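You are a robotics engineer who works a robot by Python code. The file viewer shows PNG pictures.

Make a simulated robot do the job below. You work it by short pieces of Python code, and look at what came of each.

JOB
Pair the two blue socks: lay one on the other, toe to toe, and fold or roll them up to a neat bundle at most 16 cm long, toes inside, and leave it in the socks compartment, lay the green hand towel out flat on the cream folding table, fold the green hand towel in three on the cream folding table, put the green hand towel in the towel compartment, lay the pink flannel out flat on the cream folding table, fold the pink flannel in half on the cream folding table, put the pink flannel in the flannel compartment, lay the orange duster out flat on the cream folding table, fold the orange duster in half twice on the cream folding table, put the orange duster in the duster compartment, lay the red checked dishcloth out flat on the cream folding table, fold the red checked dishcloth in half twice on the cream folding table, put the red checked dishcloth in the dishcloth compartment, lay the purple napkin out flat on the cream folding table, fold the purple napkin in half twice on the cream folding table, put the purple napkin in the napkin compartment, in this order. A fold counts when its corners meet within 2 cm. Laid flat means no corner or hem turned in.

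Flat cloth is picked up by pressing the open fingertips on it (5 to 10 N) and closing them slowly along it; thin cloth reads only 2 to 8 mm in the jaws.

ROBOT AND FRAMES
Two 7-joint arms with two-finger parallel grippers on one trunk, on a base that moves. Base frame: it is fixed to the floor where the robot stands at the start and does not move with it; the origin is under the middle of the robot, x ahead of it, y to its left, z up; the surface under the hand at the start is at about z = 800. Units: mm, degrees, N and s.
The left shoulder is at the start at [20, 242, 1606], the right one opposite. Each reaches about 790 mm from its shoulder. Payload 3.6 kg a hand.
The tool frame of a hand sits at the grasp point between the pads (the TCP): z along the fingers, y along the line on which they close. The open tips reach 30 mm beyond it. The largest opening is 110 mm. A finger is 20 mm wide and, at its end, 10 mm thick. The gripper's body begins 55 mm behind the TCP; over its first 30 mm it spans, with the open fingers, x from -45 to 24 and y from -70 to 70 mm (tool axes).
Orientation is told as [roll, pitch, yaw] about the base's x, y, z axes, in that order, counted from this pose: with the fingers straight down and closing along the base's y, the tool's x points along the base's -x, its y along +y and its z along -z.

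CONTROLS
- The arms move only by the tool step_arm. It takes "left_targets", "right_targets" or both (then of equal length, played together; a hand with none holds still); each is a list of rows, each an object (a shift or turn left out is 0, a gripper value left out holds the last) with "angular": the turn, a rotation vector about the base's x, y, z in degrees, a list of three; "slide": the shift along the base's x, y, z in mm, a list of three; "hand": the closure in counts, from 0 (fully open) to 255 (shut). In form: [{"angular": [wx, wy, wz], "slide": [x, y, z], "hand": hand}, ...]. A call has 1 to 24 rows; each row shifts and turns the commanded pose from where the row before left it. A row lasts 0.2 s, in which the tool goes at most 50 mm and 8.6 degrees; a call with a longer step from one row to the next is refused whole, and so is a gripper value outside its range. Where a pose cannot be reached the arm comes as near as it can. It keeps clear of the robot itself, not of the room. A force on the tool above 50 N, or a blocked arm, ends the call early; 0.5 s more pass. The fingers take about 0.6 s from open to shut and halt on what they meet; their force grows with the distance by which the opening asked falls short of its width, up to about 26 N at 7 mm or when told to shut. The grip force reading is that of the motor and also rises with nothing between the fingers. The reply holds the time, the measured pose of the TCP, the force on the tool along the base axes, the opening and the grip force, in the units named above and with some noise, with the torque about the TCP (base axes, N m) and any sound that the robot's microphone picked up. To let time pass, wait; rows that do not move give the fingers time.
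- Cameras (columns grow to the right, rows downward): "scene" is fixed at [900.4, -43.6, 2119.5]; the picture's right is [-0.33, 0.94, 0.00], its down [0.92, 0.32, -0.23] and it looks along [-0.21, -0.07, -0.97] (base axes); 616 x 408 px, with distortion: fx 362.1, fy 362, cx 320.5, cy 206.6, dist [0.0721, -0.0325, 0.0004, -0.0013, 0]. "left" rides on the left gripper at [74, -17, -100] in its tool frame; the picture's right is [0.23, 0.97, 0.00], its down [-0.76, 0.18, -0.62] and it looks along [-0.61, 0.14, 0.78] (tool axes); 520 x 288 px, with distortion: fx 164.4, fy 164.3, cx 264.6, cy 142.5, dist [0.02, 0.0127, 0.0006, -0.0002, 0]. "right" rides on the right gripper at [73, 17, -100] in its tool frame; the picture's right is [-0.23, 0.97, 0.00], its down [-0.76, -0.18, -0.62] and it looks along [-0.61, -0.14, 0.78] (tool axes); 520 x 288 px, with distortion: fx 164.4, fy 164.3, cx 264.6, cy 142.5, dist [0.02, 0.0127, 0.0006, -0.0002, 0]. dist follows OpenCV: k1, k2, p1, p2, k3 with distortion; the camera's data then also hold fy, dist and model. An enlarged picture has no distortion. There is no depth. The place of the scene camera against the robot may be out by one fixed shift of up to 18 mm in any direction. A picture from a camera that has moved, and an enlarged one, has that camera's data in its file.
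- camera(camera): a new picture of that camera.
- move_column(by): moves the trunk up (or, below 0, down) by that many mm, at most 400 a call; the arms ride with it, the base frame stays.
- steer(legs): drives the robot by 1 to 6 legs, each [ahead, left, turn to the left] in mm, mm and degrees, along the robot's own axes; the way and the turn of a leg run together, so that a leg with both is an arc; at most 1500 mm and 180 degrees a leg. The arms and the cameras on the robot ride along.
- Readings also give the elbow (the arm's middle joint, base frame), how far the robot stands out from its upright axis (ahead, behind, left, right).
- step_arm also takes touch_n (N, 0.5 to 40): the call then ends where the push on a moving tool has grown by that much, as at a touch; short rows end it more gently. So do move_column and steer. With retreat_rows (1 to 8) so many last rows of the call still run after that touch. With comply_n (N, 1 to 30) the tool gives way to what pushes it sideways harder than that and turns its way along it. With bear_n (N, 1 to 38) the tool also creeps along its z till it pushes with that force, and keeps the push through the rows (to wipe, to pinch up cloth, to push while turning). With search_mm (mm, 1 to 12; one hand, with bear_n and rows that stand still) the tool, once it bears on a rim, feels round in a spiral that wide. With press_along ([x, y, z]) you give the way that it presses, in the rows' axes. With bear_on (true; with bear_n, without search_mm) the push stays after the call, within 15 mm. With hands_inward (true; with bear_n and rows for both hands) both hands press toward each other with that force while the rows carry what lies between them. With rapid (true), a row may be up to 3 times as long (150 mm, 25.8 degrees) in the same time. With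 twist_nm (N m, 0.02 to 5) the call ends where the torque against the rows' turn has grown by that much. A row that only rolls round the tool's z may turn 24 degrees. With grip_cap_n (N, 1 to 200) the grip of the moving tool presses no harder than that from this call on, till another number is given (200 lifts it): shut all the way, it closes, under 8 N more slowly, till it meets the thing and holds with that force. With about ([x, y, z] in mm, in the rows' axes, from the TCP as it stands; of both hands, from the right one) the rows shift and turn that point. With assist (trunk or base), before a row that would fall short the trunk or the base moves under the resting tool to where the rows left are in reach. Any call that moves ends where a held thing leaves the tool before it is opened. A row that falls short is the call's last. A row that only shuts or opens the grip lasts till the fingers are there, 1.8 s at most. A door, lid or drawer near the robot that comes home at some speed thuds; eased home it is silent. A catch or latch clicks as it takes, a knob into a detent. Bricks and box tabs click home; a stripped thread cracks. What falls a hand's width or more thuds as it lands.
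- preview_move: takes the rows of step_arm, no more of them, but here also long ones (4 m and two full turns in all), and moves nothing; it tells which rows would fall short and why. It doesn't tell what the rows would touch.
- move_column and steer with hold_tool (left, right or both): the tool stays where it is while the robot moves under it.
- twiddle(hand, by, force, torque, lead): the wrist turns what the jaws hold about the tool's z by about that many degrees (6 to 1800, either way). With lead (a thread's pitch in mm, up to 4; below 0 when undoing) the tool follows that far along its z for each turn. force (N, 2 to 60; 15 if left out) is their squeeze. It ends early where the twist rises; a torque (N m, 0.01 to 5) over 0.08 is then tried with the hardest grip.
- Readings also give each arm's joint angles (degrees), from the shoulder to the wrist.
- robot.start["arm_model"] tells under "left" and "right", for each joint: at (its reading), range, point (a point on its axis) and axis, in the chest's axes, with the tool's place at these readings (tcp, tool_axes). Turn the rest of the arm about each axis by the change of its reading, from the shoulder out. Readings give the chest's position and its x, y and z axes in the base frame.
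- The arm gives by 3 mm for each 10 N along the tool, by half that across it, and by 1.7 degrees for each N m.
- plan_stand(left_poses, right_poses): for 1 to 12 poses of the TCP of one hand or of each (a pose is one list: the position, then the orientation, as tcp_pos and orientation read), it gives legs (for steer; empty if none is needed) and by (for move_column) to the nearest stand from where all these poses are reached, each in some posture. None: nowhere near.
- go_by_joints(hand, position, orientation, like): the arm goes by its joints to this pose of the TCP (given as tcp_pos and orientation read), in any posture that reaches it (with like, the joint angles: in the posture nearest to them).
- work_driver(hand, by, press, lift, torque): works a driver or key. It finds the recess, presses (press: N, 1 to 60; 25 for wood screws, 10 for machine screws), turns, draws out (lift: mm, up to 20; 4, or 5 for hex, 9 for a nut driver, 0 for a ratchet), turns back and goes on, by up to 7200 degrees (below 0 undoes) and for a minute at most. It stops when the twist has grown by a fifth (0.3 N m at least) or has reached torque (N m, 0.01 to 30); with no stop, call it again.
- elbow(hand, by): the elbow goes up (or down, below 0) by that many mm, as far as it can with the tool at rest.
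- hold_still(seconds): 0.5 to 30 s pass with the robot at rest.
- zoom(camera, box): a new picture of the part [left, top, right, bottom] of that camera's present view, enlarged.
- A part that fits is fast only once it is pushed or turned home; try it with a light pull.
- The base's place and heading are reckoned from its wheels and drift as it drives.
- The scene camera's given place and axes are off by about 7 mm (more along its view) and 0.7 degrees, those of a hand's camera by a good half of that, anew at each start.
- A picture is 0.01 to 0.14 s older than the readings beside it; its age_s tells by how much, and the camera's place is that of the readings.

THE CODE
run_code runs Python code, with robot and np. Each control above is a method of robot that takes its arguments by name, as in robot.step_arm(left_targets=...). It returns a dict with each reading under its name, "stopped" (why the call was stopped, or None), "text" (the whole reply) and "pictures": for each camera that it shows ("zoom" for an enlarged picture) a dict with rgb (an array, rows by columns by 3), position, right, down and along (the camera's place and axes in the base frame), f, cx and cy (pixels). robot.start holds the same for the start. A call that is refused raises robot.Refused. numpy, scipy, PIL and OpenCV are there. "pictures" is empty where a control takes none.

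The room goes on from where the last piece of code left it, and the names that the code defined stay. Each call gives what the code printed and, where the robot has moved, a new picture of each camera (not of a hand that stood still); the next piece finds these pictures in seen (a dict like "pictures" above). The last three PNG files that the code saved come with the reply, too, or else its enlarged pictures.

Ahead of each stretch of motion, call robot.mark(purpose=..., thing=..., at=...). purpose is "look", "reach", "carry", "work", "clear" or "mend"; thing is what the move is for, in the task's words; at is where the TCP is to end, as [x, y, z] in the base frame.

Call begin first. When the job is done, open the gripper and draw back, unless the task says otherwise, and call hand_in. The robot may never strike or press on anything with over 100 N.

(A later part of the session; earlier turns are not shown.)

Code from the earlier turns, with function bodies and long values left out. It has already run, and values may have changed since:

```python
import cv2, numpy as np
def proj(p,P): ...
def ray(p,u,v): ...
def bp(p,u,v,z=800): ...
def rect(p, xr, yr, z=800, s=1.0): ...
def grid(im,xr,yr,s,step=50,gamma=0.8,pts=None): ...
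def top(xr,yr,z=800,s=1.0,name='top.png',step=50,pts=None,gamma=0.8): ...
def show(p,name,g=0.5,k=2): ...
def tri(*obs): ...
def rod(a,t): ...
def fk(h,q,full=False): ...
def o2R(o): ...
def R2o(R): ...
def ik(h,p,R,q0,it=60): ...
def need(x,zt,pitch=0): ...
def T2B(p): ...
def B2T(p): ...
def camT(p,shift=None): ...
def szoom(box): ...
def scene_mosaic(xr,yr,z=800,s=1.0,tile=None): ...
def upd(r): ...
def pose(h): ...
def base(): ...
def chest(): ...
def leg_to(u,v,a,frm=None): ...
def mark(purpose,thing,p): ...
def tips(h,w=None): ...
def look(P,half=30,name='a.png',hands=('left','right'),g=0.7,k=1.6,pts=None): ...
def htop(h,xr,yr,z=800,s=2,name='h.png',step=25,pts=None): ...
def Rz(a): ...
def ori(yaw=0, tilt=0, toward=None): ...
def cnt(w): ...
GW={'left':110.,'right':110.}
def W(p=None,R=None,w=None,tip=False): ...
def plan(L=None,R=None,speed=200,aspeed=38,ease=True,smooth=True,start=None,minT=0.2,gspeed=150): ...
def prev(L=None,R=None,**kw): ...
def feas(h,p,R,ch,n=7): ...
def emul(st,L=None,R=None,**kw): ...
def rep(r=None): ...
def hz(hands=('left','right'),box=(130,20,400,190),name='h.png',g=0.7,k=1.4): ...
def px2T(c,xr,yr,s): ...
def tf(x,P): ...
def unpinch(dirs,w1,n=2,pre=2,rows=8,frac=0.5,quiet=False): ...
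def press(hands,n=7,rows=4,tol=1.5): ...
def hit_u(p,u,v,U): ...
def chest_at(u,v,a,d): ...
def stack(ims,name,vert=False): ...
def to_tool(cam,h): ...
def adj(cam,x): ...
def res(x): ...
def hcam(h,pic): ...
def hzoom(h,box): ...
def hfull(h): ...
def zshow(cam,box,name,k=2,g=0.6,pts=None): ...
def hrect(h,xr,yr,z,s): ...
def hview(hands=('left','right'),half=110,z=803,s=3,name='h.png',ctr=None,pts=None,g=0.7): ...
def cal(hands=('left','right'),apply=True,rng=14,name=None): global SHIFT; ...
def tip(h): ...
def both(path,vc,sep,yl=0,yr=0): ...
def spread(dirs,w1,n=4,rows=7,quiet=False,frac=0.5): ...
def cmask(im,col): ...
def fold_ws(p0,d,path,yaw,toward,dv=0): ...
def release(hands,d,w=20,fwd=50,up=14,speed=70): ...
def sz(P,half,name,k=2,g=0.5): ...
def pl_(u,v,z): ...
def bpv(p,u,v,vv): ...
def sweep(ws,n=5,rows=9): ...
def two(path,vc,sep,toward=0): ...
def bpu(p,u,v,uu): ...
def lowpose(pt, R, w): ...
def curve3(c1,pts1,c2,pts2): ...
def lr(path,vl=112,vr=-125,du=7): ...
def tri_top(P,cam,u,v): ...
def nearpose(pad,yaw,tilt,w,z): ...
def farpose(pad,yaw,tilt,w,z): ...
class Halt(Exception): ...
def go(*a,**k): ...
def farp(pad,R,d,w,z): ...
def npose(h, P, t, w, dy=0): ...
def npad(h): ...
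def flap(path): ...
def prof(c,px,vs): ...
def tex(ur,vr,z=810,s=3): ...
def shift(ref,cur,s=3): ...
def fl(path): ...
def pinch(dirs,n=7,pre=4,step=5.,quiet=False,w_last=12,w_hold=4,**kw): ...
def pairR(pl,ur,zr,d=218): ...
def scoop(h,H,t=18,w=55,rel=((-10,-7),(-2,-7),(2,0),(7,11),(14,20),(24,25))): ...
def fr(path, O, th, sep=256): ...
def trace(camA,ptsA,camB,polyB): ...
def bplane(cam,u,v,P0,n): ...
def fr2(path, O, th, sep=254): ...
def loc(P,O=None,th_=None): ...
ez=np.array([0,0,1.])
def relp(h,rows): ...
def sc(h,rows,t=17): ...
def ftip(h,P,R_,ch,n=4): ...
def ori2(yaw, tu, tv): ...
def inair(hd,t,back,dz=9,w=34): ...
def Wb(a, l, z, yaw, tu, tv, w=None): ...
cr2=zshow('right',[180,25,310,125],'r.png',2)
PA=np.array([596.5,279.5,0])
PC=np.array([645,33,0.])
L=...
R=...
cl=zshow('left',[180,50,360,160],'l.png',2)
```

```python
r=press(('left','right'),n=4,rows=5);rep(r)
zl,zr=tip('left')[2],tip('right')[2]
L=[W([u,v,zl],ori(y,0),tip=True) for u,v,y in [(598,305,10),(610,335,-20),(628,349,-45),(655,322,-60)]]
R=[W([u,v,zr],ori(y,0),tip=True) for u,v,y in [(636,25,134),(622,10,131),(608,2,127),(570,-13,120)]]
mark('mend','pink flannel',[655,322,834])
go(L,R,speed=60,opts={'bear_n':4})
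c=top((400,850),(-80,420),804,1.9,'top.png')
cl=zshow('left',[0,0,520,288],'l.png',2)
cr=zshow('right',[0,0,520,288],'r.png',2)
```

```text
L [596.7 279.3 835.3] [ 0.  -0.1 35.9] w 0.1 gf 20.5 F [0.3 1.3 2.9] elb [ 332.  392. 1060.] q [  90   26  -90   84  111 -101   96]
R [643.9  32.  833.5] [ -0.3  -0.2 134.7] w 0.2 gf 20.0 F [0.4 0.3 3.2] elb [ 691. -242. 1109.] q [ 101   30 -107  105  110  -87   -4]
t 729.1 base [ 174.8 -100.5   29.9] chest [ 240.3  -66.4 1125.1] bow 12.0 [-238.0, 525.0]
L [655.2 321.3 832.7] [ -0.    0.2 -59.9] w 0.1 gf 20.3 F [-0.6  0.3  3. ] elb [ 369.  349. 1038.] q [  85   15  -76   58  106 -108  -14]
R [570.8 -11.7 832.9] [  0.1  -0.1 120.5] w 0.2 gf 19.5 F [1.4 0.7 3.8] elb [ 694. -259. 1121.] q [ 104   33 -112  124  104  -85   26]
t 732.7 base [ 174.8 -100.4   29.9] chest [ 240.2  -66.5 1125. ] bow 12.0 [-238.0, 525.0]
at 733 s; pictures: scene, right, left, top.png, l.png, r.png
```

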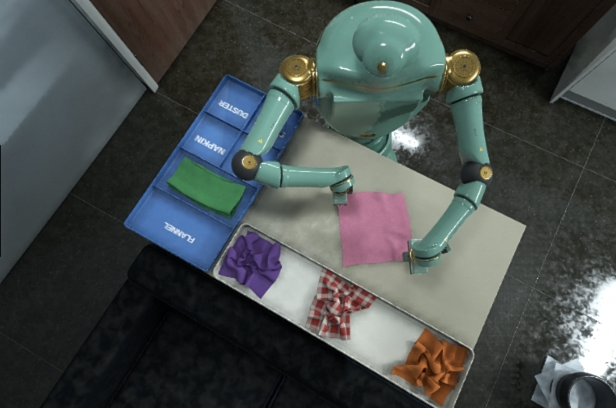

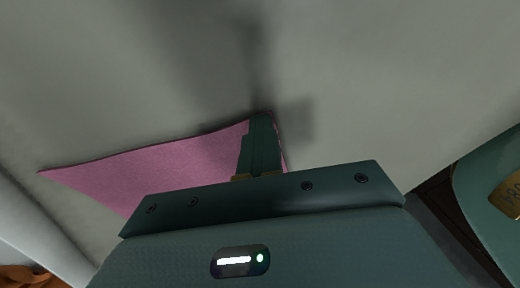

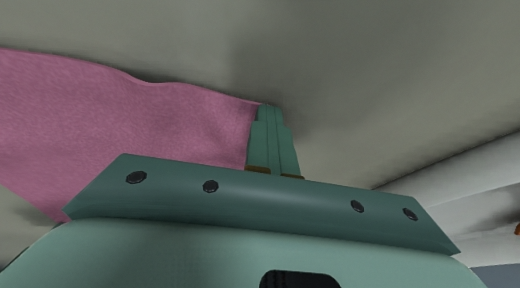

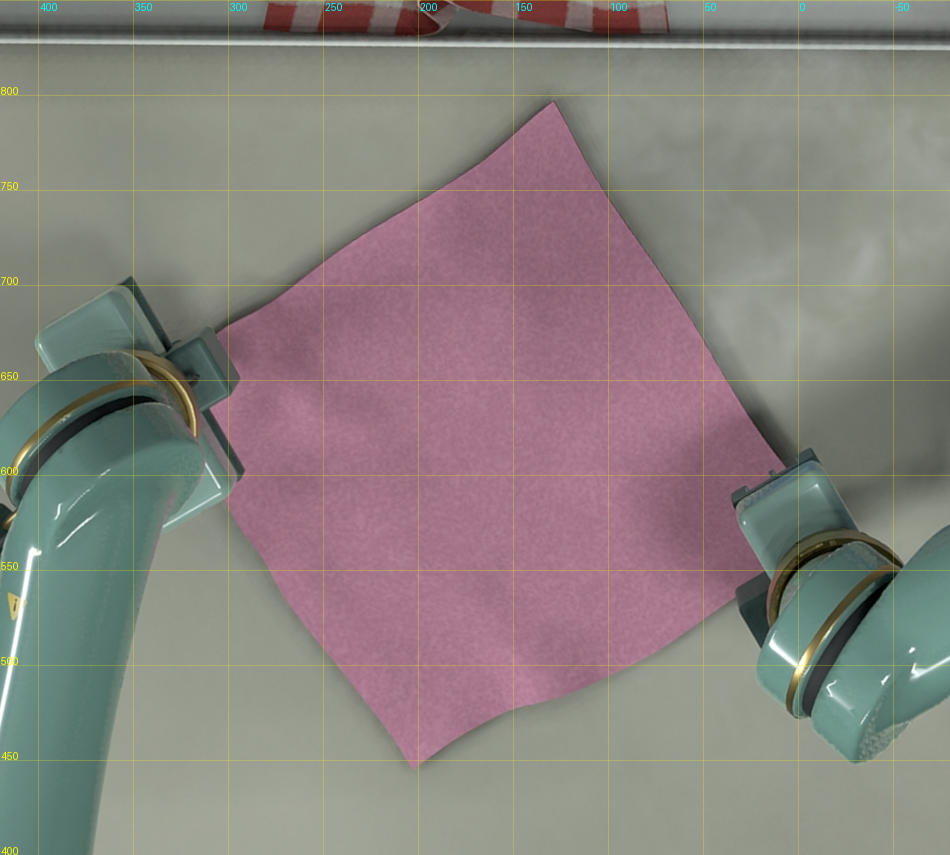

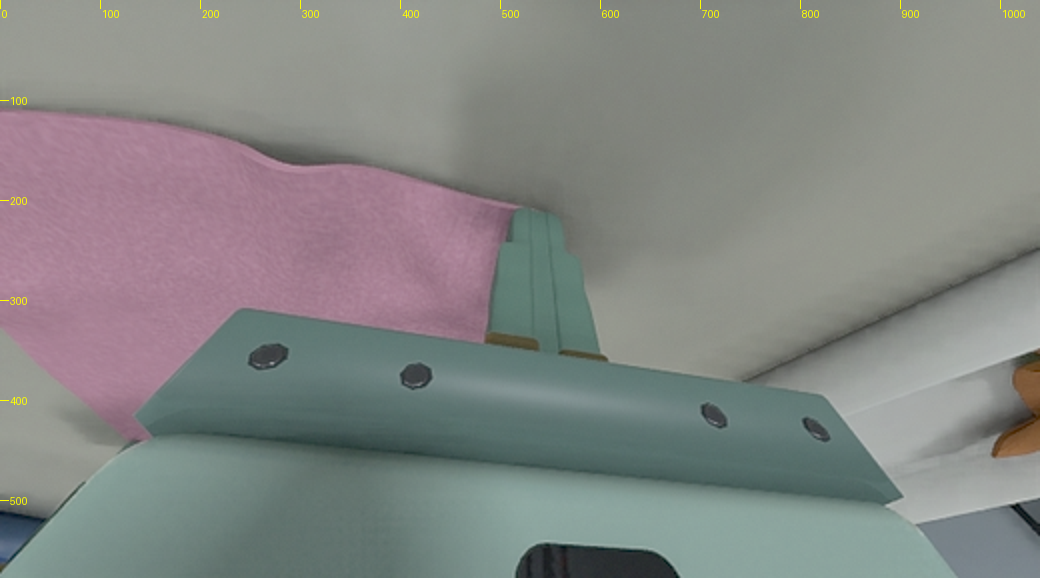

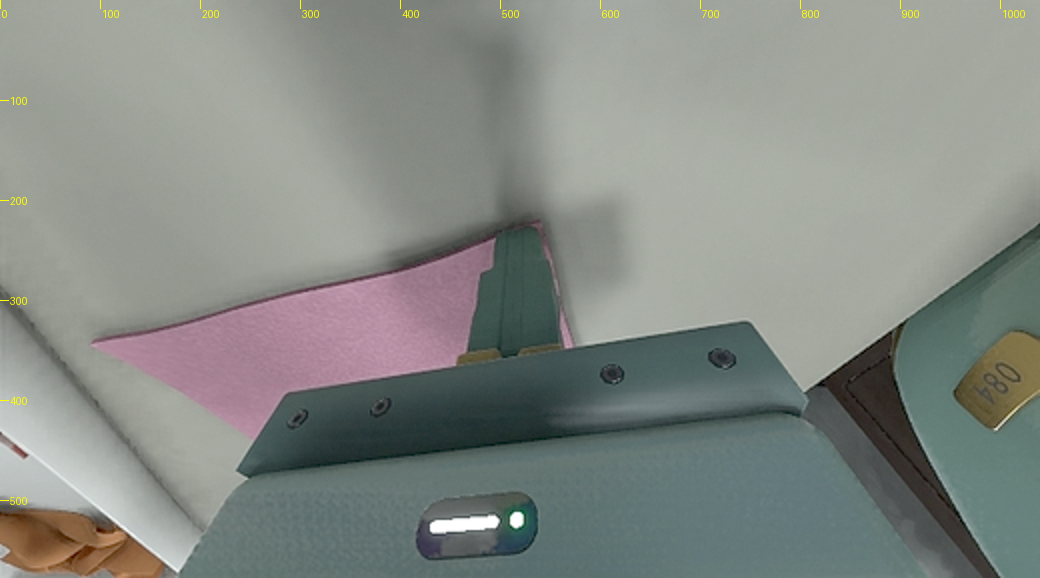

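```python
th=33;e=np.array([np.cos(np.radians(th)),np.sin(np.radians(th)),0]);n=np.array([-e[1],e[0],0])
def fpose(h,P,t,w,th):
    # far finger's pad edge at P; fingers lean towards the robot by t
    R_=ori((-90 if h=='left' else 90)+th,t,th+180);b=Rz(th)@np.array([-np.cos(np.radians(t)),0,np.sin(np.radians(t))])
    return W(np.array(P,float)+b*w/2,R_,w,tip=True)
A_=np.array([660,333,0.]);B_=np.array([797,129,0.])
L=[W(tip('left')+[0,0,18],None,0,tip=True),W(tip('left')+[0,0,45]-e*5,None,30,tip=True),fpose('left',A_-n*12+e*8+ez*845,3,60,th)]
R=[W(tip('right')+[0,0,18],None,0,tip=True),W(tip('right')+[0,0,55]+e*110,None,30,tip=True),fpose('right',B_+n*12+e*8+ez*852,3,60,th)]
L[0]=W(tip('left')+[0,0,18],pose('left')[1],0,tip=True);L[1]=W(tip('left')+[0,0,40]-e*5,pose('left')[1],30,tip=True)
R[0]=W(tip('right')+[0,0,18],pose('right')[1],0,tip=True);R[1]=W(tip('right')+[0,0,55]+e*110,pose('right')[1],30,tip=True)
print(prev(L,R))
mark('reach','pink flannel',(A_+B_)/2-e*22+ez*875)
go(L,R,speed=[60,160,160])
c=top((400,850),(-80,420),804,1.9,'top.png')
cl=zshow('left',[60,20,400,200],'l.png',2)
cr=zshow('right',[120,20,460,200],'r.png',2)
```

```text
Traceback (most recent call last):
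  File "code328", line 7, in <module>
    L=[W(tip('left')+[0,0,18],None,0,tip=True),W(tip('left')+[0,0,45]-e*5,None,30,tip=True),fpose('left',A_-n*12+e*8+ez*845,3,60,th)]
       ~^^^^^^^^^^^^^^^^^^^^^^^^^^^^^^^^^^^^^^
  File "code11", line 14, in W
    if tip: p=p-30*R[:,2]
                   ~^^^^^
TypeError: 'NoneType' object is not subscriptable
at 733 s; pictures: none, as the robot has not moved
```

```python
L=[W(tip('left')+[0,0,18],pose('left')[1],0,tip=True),W(tip('left')+[0,0,40]-e*5,pose('left')[1],30,tip=True),fpose('left',A_-n*12+e*8+ez*845,3,60,th)]
R=[W(tip('right')+[0,0,18],pose('right')[1],0,tip=True),W(tip('right')+[0,0,55]+e*110,pose('right')[1],30,tip=True),fpose('right',B_+n*12+e*8+ez*852,3,60,th)]
print(prev(L,R))
mark('reach','pink flannel',(A_+B_)/2-e*22+ez*875)
go(L,R,speed=[60,160,160])
c=top((400,850),(-80,420),804,1.9,'top.png')
cl=zshow('left',[60,20,400,200],'l.png',2)
cr=zshow('right',[120,20,460,200],'r.png',2)
```

```text
(8, 'every row is in reach')
L [648.8 312.1 875.5] [ -2.8   0.  -57.3] w 59.6 gf 0.1 F [ 0.3  0.4 -0.6] elb [ 369.  356. 1062.] q [  89   16  -76   61  115 -116   -5]
R [773.1 129.7 884. ] [  3.3   0.2 122.5] w 60.2 gf 0.1 F [ 0.4 -0.5 -0.9] elb [ 653. -124. 1110.] q [ 101    8  -99   49  129 -102  -21]
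t 735.4 base [ 174.8 -100.5   29.9] chest [ 240.6  -66.2 1125. ] bow 12.0 [-238.0, 525.0]
at 735 s; pictures: scene, right, left, top.png, l.png, r.png
```

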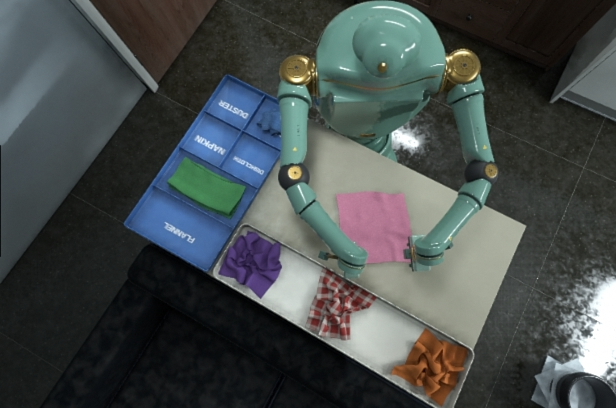

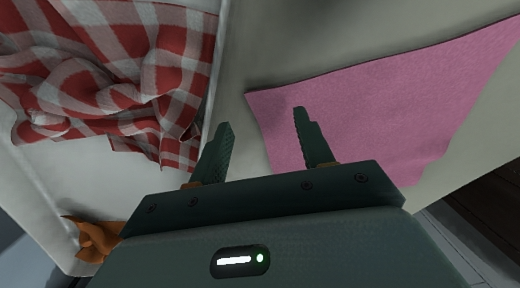

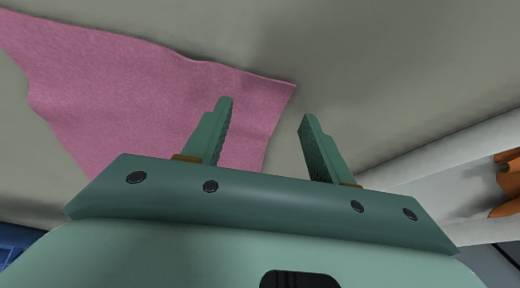

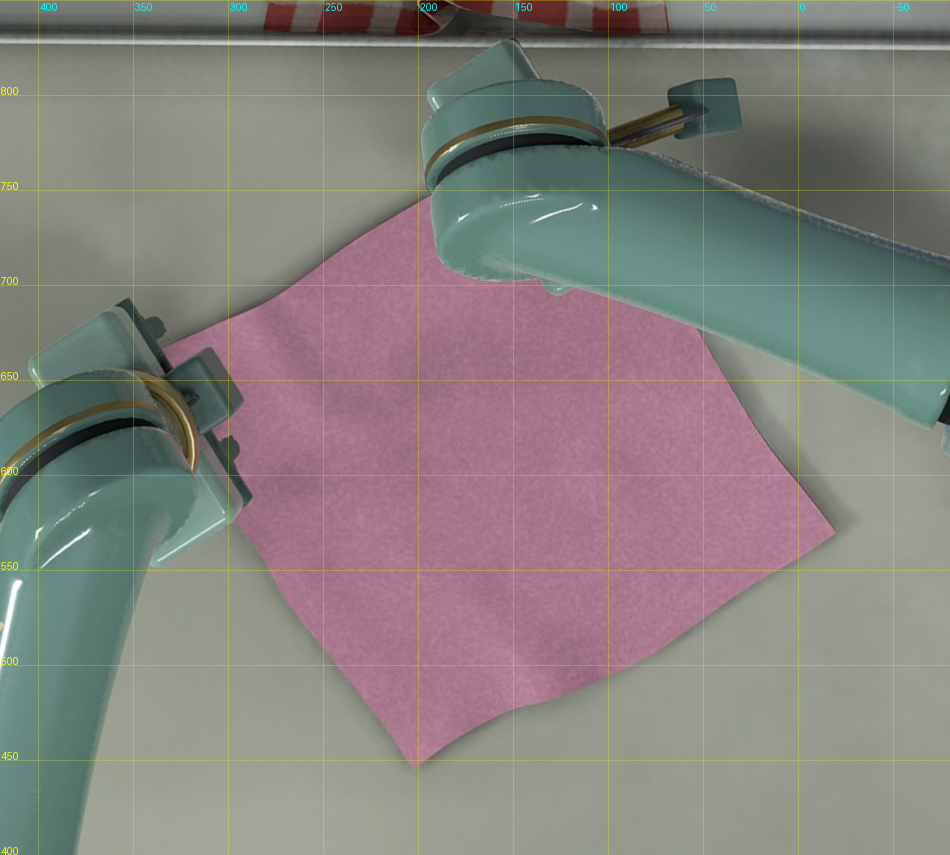

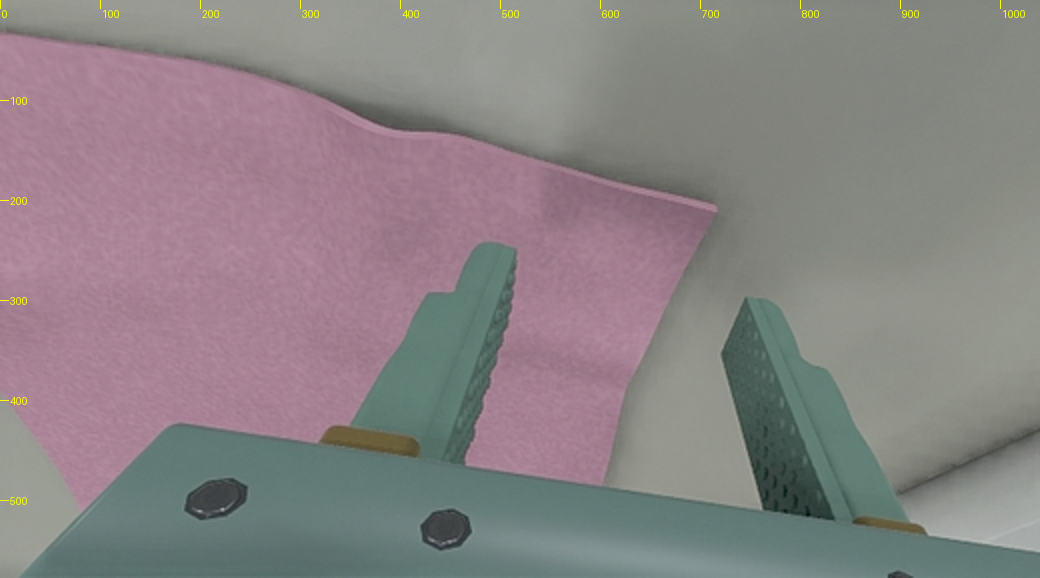

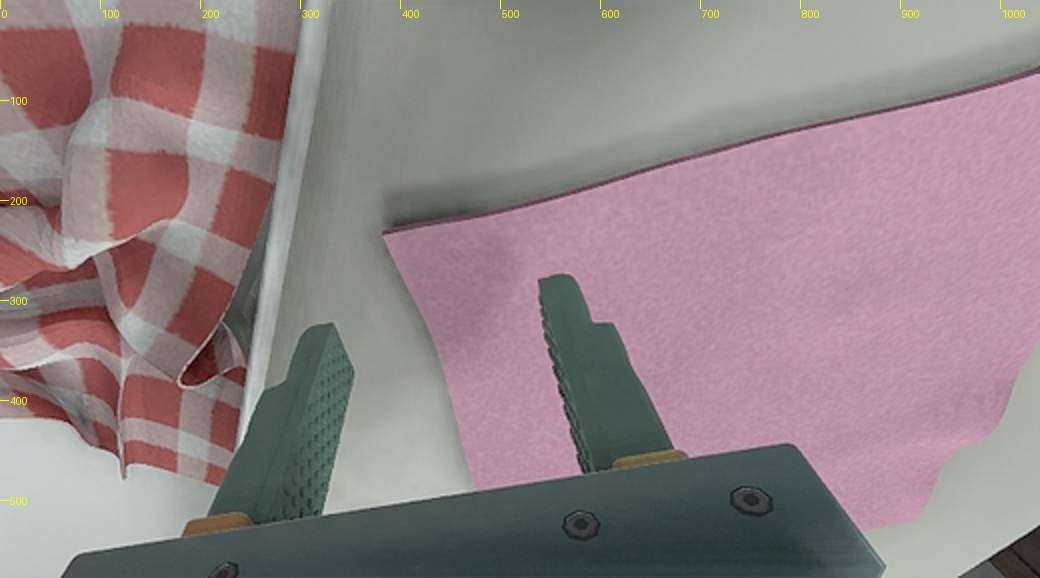

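```python
upd(robot.hold_still(seconds=1.5))
A_=bp(cl,716,211,804);A2=bp(cl,680,277,804);B_=bp(cr,384,235,804);B2=bp(cr,410,290,804);print(A_,A2,B_,B2)
D_=bp(seen['left'],0,9,804);print('D?',D_)
HL=A_+(A2-A_)/np.linalg.norm(A2-A_)*13;HR=B_+(B2-B_)/np.linalg.norm(B2-B_)*13;HL[2]=HR[2]=0
HH={'left':HL,'right':HR};print(HH)
def fs(h,rows,t=3):
    return [fpose(h,HH[h]-e*r_[0]+ez*r_[1],r_[3] if len(r_)>3 else t,r_[2],th) for r_ in rows]
rows=[(-7,812,56),(-5,804,56)]
go(fs('left',rows),fs('right',rows),speed=[90,40])
r=press(('left','right'),n=2,rows=3,tol=0);rep(r)
print(npad('left'),npad('right'))
cl=zshow('left',[230,60,380,150],'l.png',2)
cr=zshow('right',[150,70,300,160],'r.png',2)
```

```text
[658.2 340.4 804. ] [667.9 317.3 804. ] [791.7 123.4 804. ] [776.7 141.1 804. ]
D? [478.7 131.4 804. ]
{'left': array([663.2, 328.4,   0. ]), 'right': array([783.3, 133.4,   0. ])}
L [644.7 314.6 837.1] [ -3.1  -0.1 -56.9] w 57.0 gf 0.1 F [ 0.3 -0.7  0.3] elb [ 367.  352. 1038.] q [  85   16  -76   59  110 -112   -9]
R [764.9 119.2 832.2] [  3.1   0.3 123.2] w 56.4 gf 0.4 F [0.4 0.9 2. ] elb [ 662. -135. 1085.] q [  96   10 -100   52  123  -96  -22]
t 738.7 base [ 174.8 -100.5   29.9] chest [ 240.6  -66.3 1125. ] bow 12.0 [-238.0, 525.0]
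L [644.2 315.6 832.1] [ -3.1  -0.1 -56.9] w 56.9 gf 0.2 F [ 0.4 -1.2  1.2] elb [ 366.  350. 1037.] q [  85   16  -76   59  110 -111   -9]
R [764.8 118.9 831.7] [  3.   -0.2 123. ] w 56.4 gf 0.0 F [-0.3  0.4  1.7] elb [ 658. -135. 1082.] q [  96   10 -100   52  123  -96  -22]
t 740.8 base [ 174.8 -100.5   29.9] chest [ 240.5  -66.4 1125. ] bow 12.0 [-238.0, 525.0]
(array([619.1, 299.1, 803.7]), array([666.7, 330.1, 800.6])) (array([739.8, 102.8, 803.2]), array([787.1, 133.4, 800.3]))
at 741 s; pictures: scene, right, left, l.png, r.png
```

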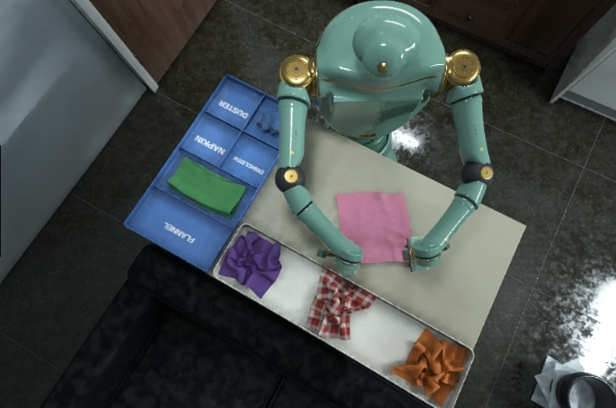

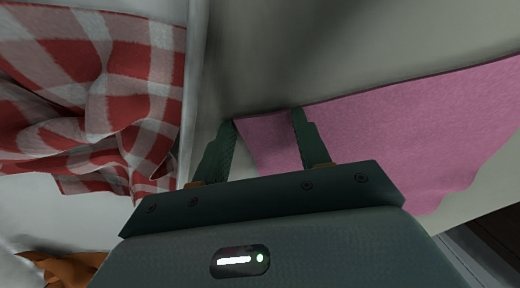

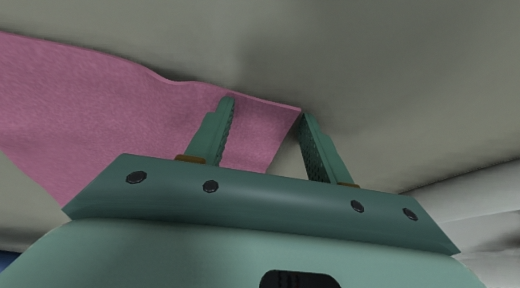

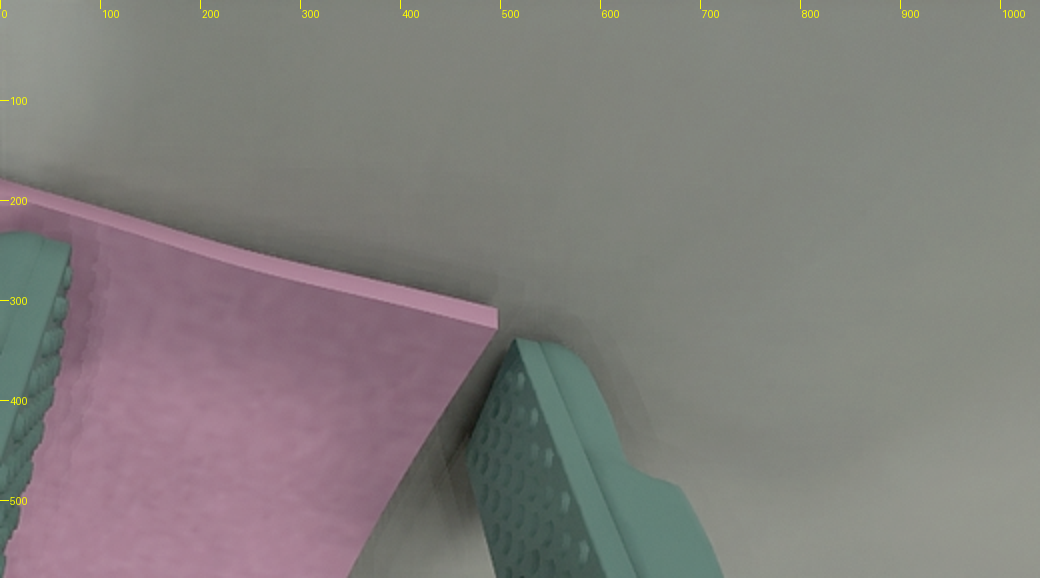

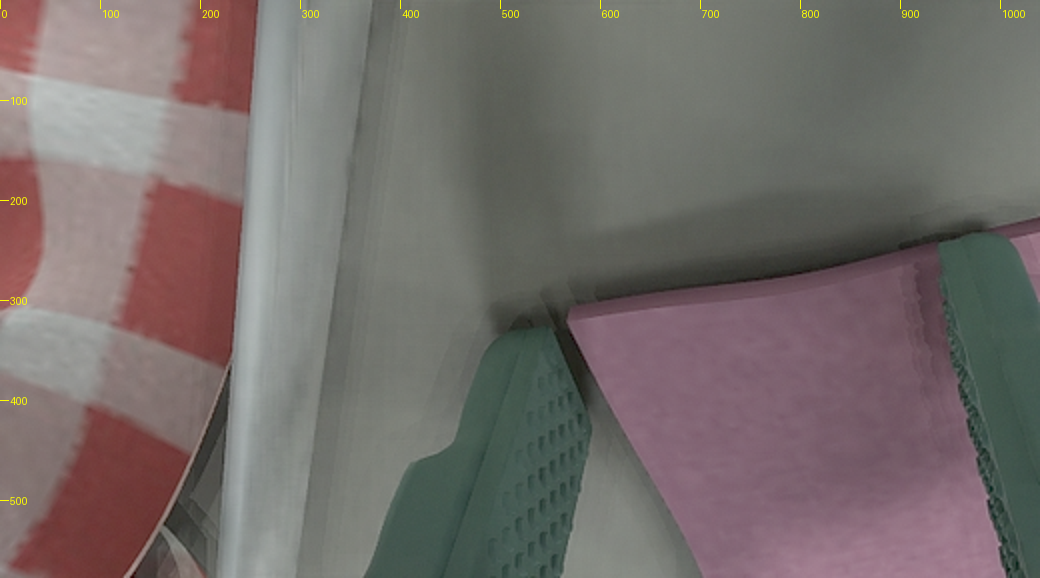

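```python
mark('work','pink flannel',(A_+B_)/2-e*45+ez*50)
rows=[(-2,800.9,56,5.5),(4,800.9,56,6),(7,804,56,6),(11,812,56,6)]
go(fs('left',rows),fs('right',rows),speed=[20,20,20,25])
print(npad('left'),npad('right'))
cl=zshow('left',[210,60,380,160],'l.png',2)
cr=zshow('right',[150,70,320,170],'r.png',2)
```

```text
L [634.  308.7 844.9] [ -6.    0.2 -56.8] w 56.9 gf 0.0 F [0.1 0.1 0.7] elb [ 364.  357. 1042.] q [  86   17  -77   61  115 -116   -6]
R [753.9 114.3 846.3] [  6.    0.  123.1] w 56.4 gf 0.0 F [-0.1 -0.4 -0.8] elb [ 663. -139. 1089.] q [  97   11  -99   55  127 -100  -19]
t 742.4 base [ 174.8 -100.5   29.9] chest [ 240.7  -66.2 1125. ] bow 12.0 [-238.0, 525.0]
(array([607.6, 291.5, 818. ]), array([655. , 322.5, 812.1])) (array([727.8,  97.2, 819.4]), array([774.8, 127.9, 813.5]))
at 742 s; pictures: scene, right, left, l.png, r.png
```

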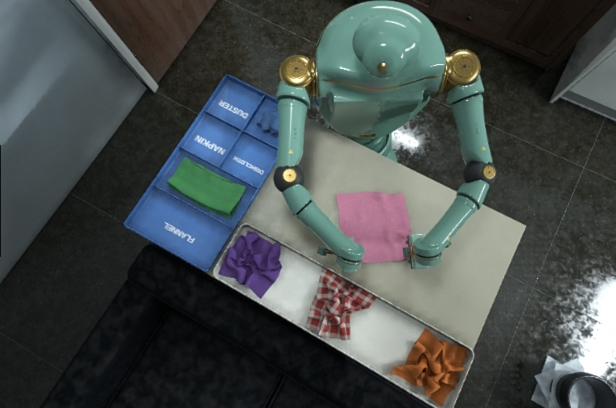

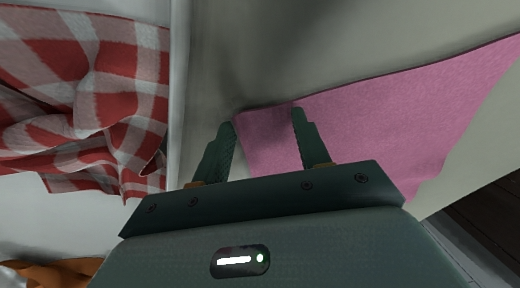

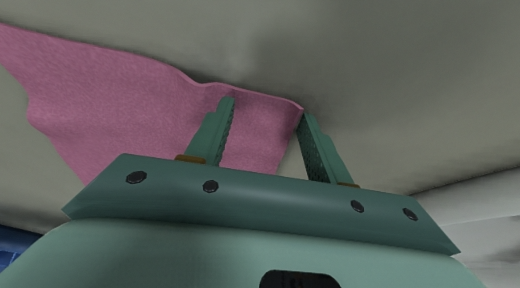

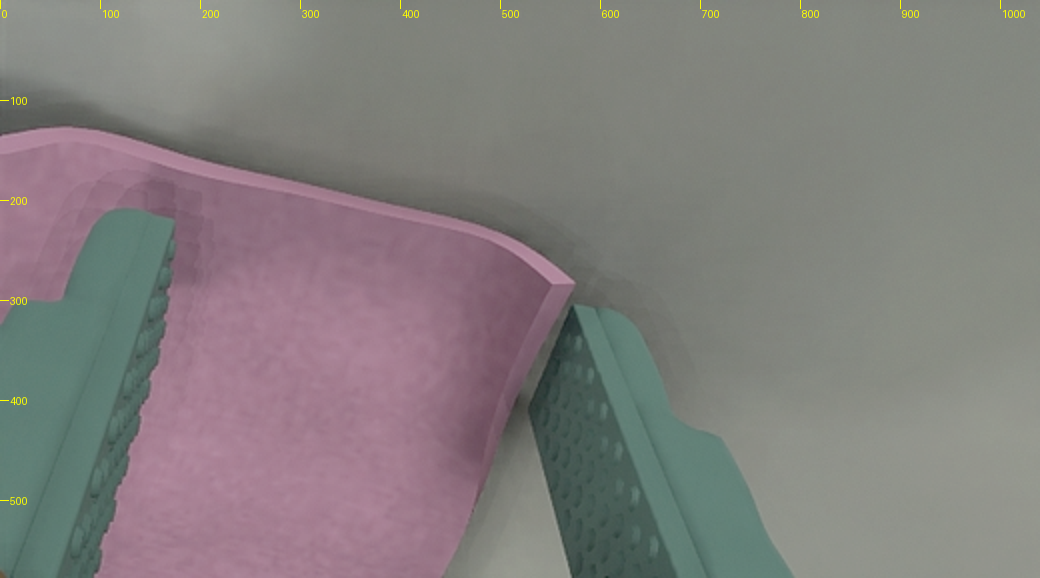

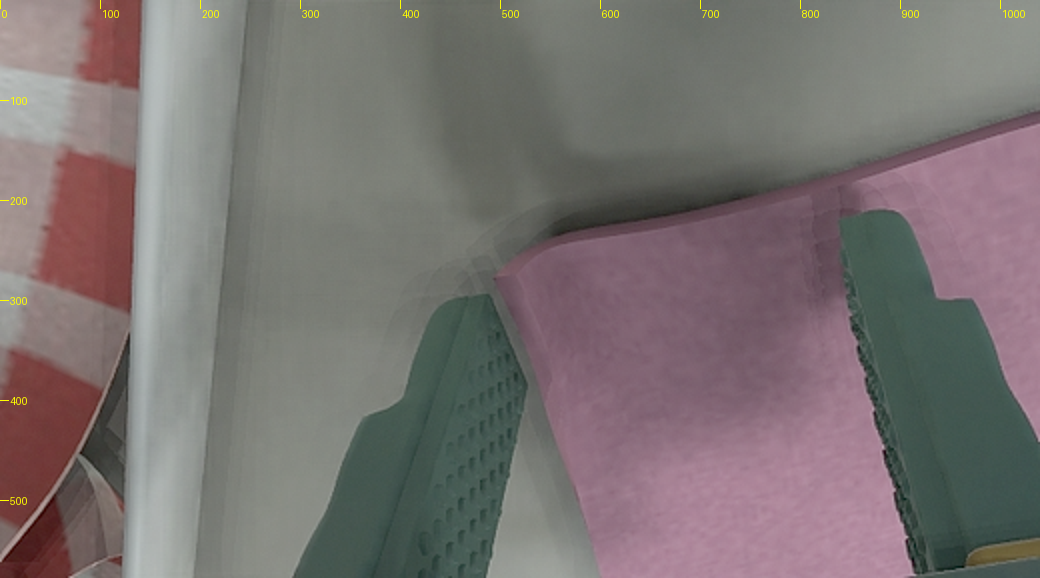

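```python
rows=[(16,820,52,6),(24,827,46,6),(29,825,40,6),(31,818,34,6)]
go(fs('left',rows),fs('right',rows),speed=25,gspeed=40)
print(npad('left'),npad('right'))
cl=zshow('left',[210,60,380,160],'l.png',2)
cr=zshow('right',[150,70,320,170],'r.png',2)
```

```text
L [625.4 304.1 849.2] [ -6.1  -0.3 -57.1] w 33.9 gf 0.0 F [ 0.3  0.6 -0.2] elb [ 358.  365. 1043.] q [  86   19  -77   66  116 -116   -3]
R [746.2 110.  849.5] [  6.1   0.  123.1] w 34.0 gf 0.1 F [ 0.2 -0.2 -0.2] elb [ 667. -147. 1094.] q [  98   13  -99   59  127 -100  -16]
t 744.5 base [ 174.8 -100.5   29.9] chest [ 240.6  -66.3 1125. ] bow 12.0 [-238.0, 525.0]
(array([608.6, 293.1, 821.2]), array([636.9, 311.4, 817.6])) (array([729.4,  99. , 821.5]), array([757.7, 117.5, 817.9]))
at 745 s; pictures: scene, right, left, l.png, r.png
```

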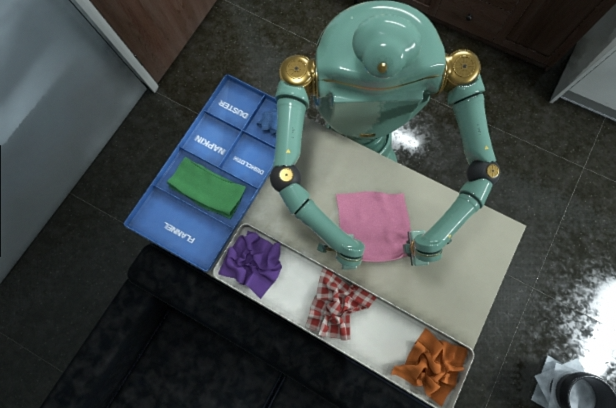

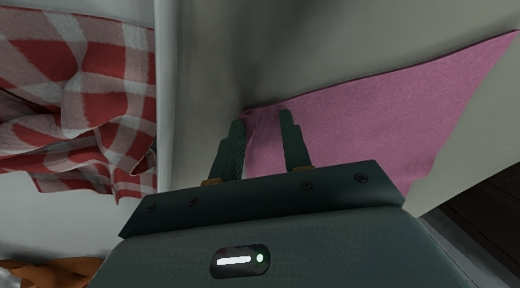

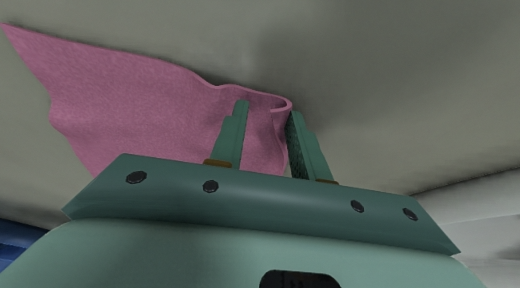

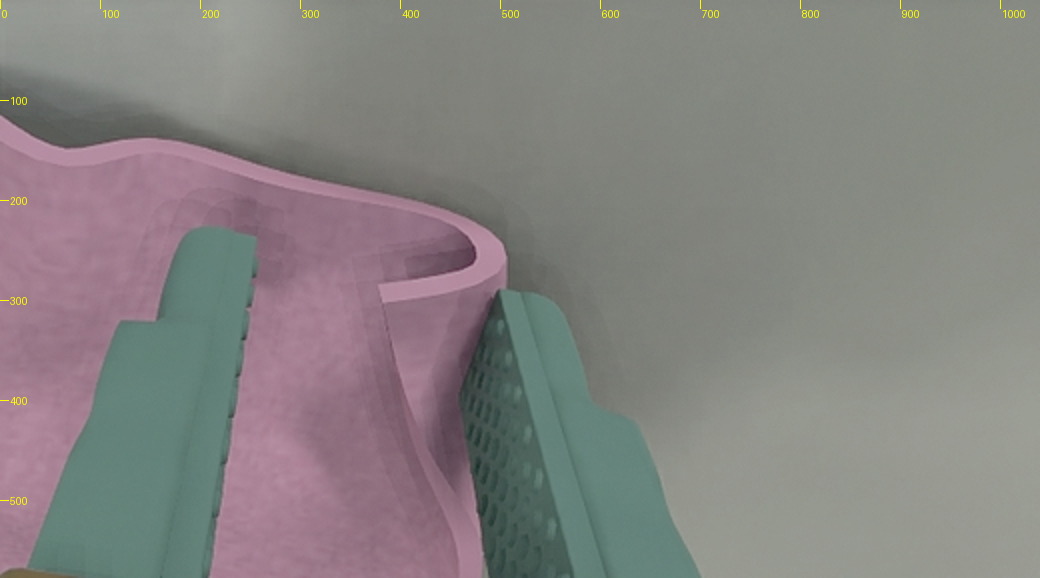

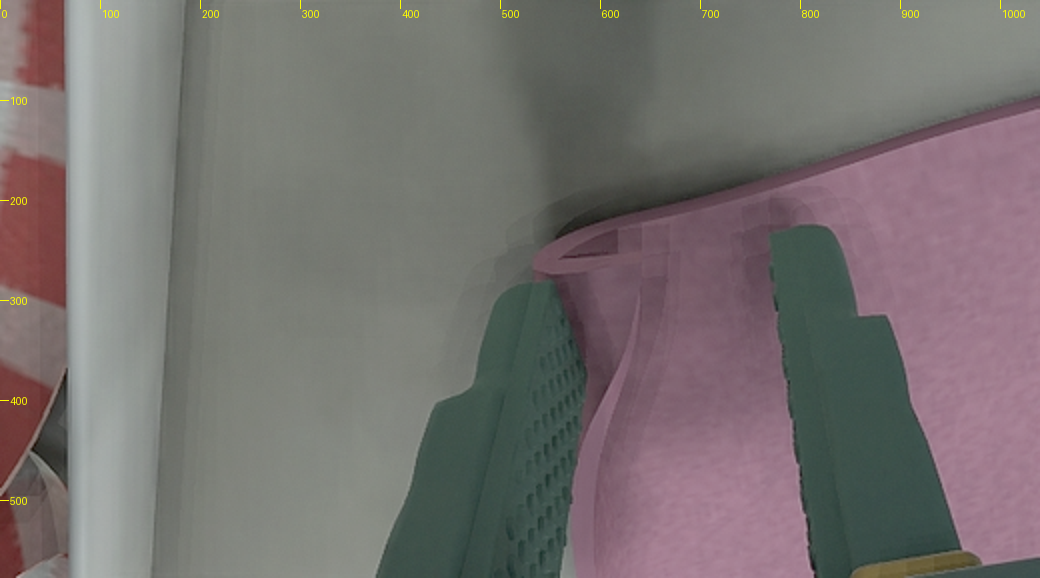

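```python
rows=[(30,812,28,5),(30,807,22,4),(30,807,15,4)]
go(fs('left',rows),fs('right',rows),speed=20,gspeed=30)
print(npad('left'),npad('right'))
cl=zshow('left',[220,70,330,140],'l.png',2)
cr=zshow('right',[200,80,310,150],'r.png',2)
```

```text
L [633.2 309.4 837.4] [ -3.9  -0.1 -57. ] w 14.2 gf 0.0 F [-0.2 -0.   1. ] elb [ 358.  359. 1039.] q [  85   18  -76   64  112 -113   -6]
R [752.1 113.  835.8] [  3.9   0.3 123. ] w 14.0 gf 0.1 F [-0.   0.2  1.8] elb [ 666. -146. 1084.] q [ 96  12 -99  58 123 -97 -18]
t 746.3 base [ 174.8 -100.5   29.9] chest [ 240.5  -66.3 1125. ] bow 12.0 [-238.0, 525.0]
(array([625.6, 304.4, 808. ]), array([637.5, 312.1, 807. ])) (array([744.6, 107.9, 806.3]), array([756.3, 115.5, 805.4]))
at 746 s; pictures: scene, right, left, l.png, r.png
```

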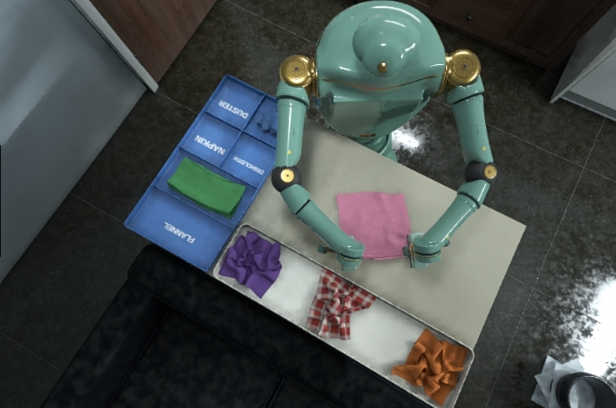

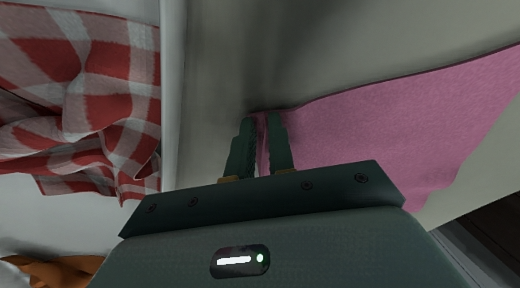

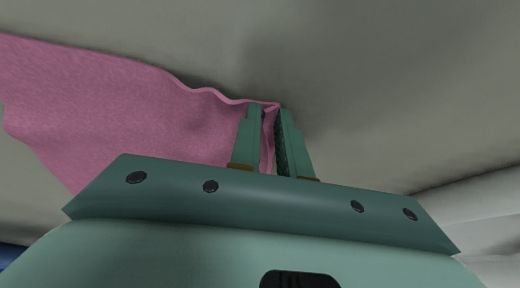

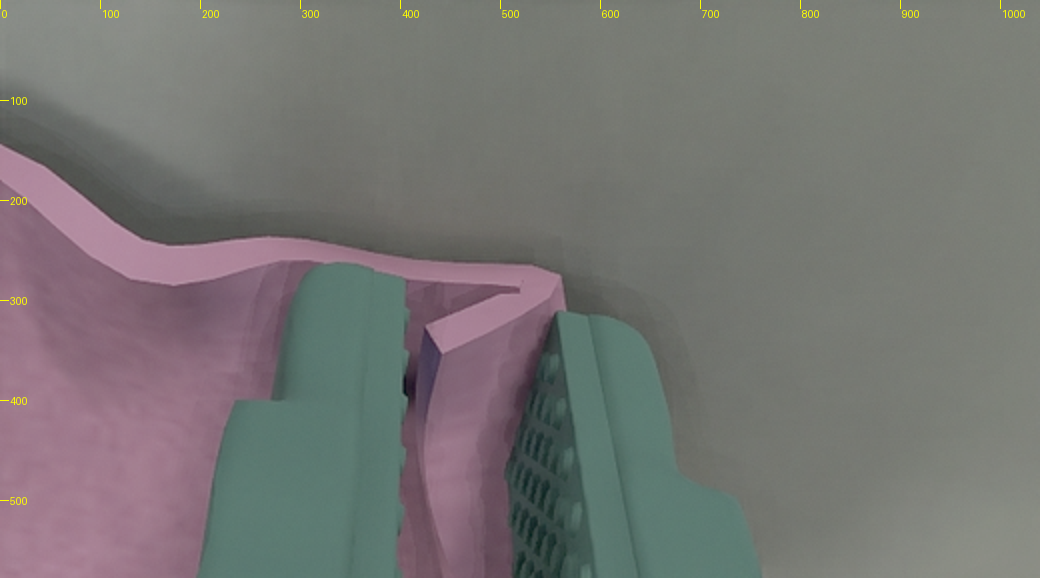

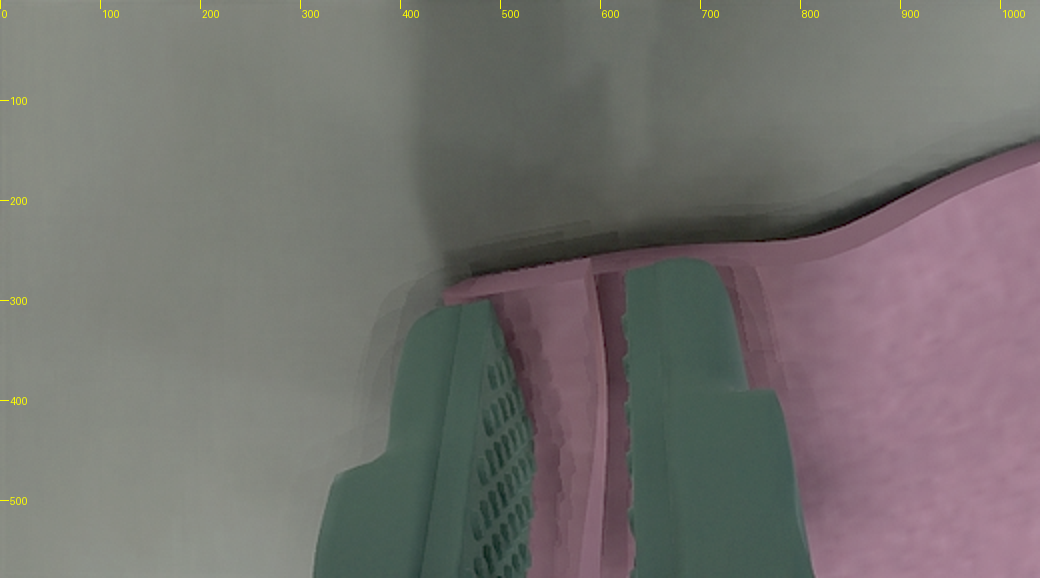

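```python
L=fs('left',[(30,806,12,4),(30,806,8,4),(30,806,5,4)])
R=fs('right',[(28,811,18,4),(23,810,24,4),(23,805.5,24,4)])
try: go(L,R,speed=20,gspeed=30)
except Halt as ex: print(ex)
print(npad('left'),npad('right'))
cl=zshow('left',[220,70,330,140],'l.png',2)
cr=zshow('right',[200,80,310,150],'r.png',2)
```

```text
L [637.6 312.4 837.3] [ -4.2   0.  -57.1] w 2.8 gf 17.5 F [0.6 0.6 1.5] elb [ 363.  353. 1036.] q [  85   16  -76   61  112 -113   -7]
R [755.8 115.  837.3] [  4.   -0.1 122.8] w 24.0 gf 0.2 F [0.4 0.4 0.4] elb [ 665. -144. 1085.] q [ 96  12 -99  56 123 -98 -19]
t 748.4 base [ 174.8 -100.5   29.9] chest [ 240.6  -66.4 1125. ] bow 12.0 [-238.0, 525.0]
(array([634.6, 310.4, 807.5]), array([636.9, 311.9, 807.3])) (array([744. , 107.4, 808.2]), array([764.1, 120.4, 806.5]))
at 748 s; pictures: scene, right, left, l.png, r.png
```

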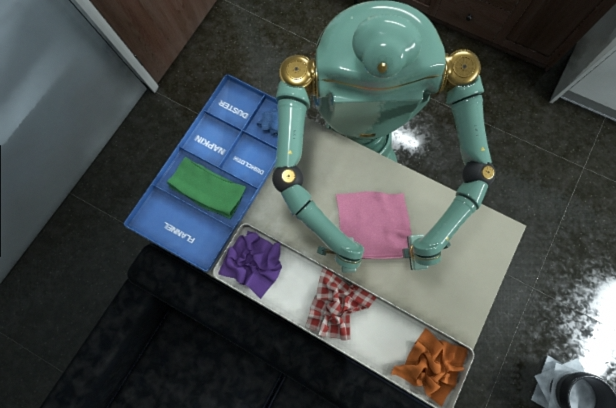

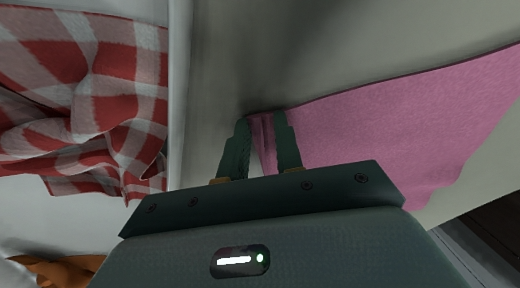

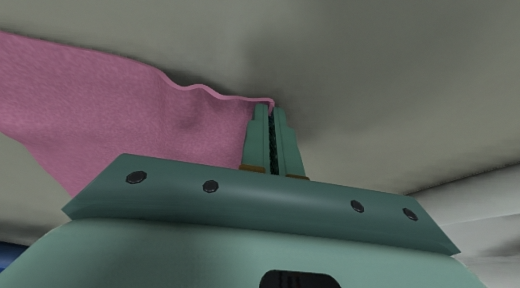

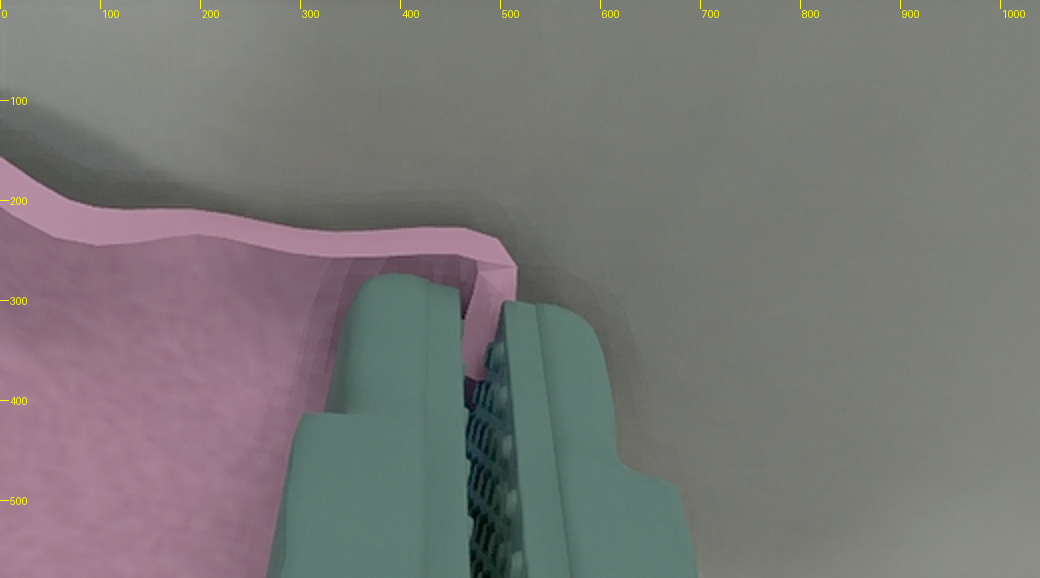

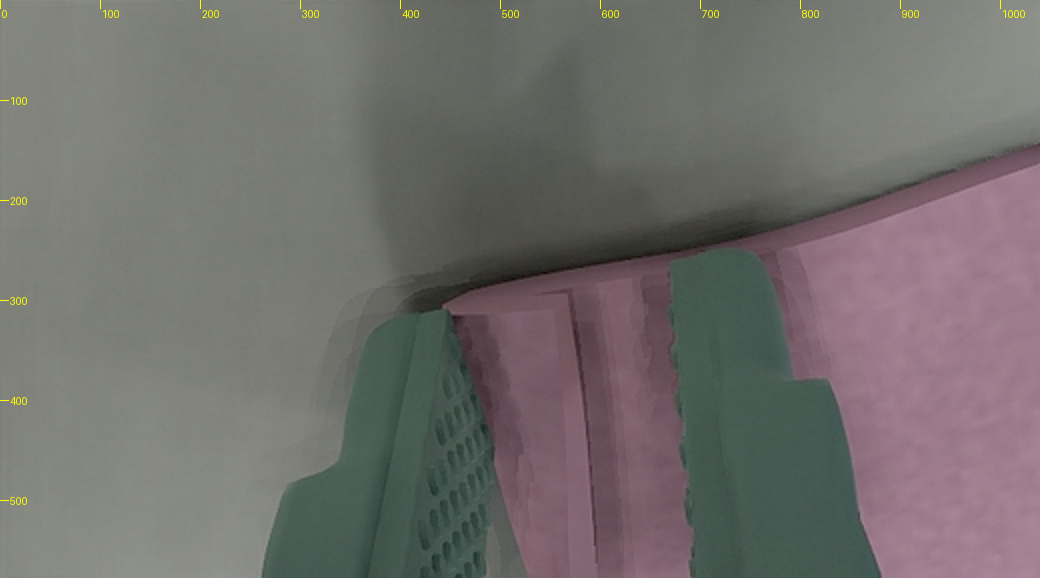

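```python
R=fs('right',[(23,805,16,3),(23,805,10,3),(23,805,5,3)])
try: go(None,R,speed=20,gspeed=30)
except Halt as ex: print(ex)
r=upd(robot.step_arm(left_targets=[{'hand':255}],right_targets=[{'hand':255}]));GW['left']=GW['right']=0;rep(r)
cr=zshow('right',[200,80,310,150],'r.png',2)
c=top((400,850),(-80,420),804,1.9,'top.png')
print(tip('left'),tip('right'))
```

```text
L [637.9 312.5 837. ] [ -4.2  -0.1 -57.1] w 6.1 gf 0.4 F [-0.1 -0.2  0.1] elb [ 361.  351. 1038.] q [  85   16  -76   61  111 -113   -8]
R [764.5 121.3 833.8] [  3.   -0.1 123.1] w 5.5 gf 0.3 F [ 0.8  0.6 -0.1] elb [ 659. -134. 1080.] q [ 95  10 -98  53 122 -97 -21]
t 750.6 base [ 174.8 -100.5   29.9] chest [ 240.6  -66.3 1125. ] bow 12.0 [-238.0, 525.0]
L [638.3 311.7 835.7] [ -4.2  -0.1 -57.1] w 2.9 gf 18.2 F [-0.7  0.4  0.7] elb [ 362.  354. 1040.] q [  85   16  -76   61  111 -113   -7]
R [764.4 121.5 833.7] [  3.1  -0.1 123.1] w 2.7 gf 19.6 F [0.5 1.1 1.2] elb [ 659. -134. 1082.] q [ 95  10 -98  52 122 -97 -22]
t 751.4 base [ 174.8 -100.5   29.9] chest [ 240.6  -66.3 1125. ] bow 12.0 [-238.0, 525.0]
[636.5 310.4 805.8] [763.  120.7 803.7]
at 751 s; pictures: scene, right, r.png, top.png
```

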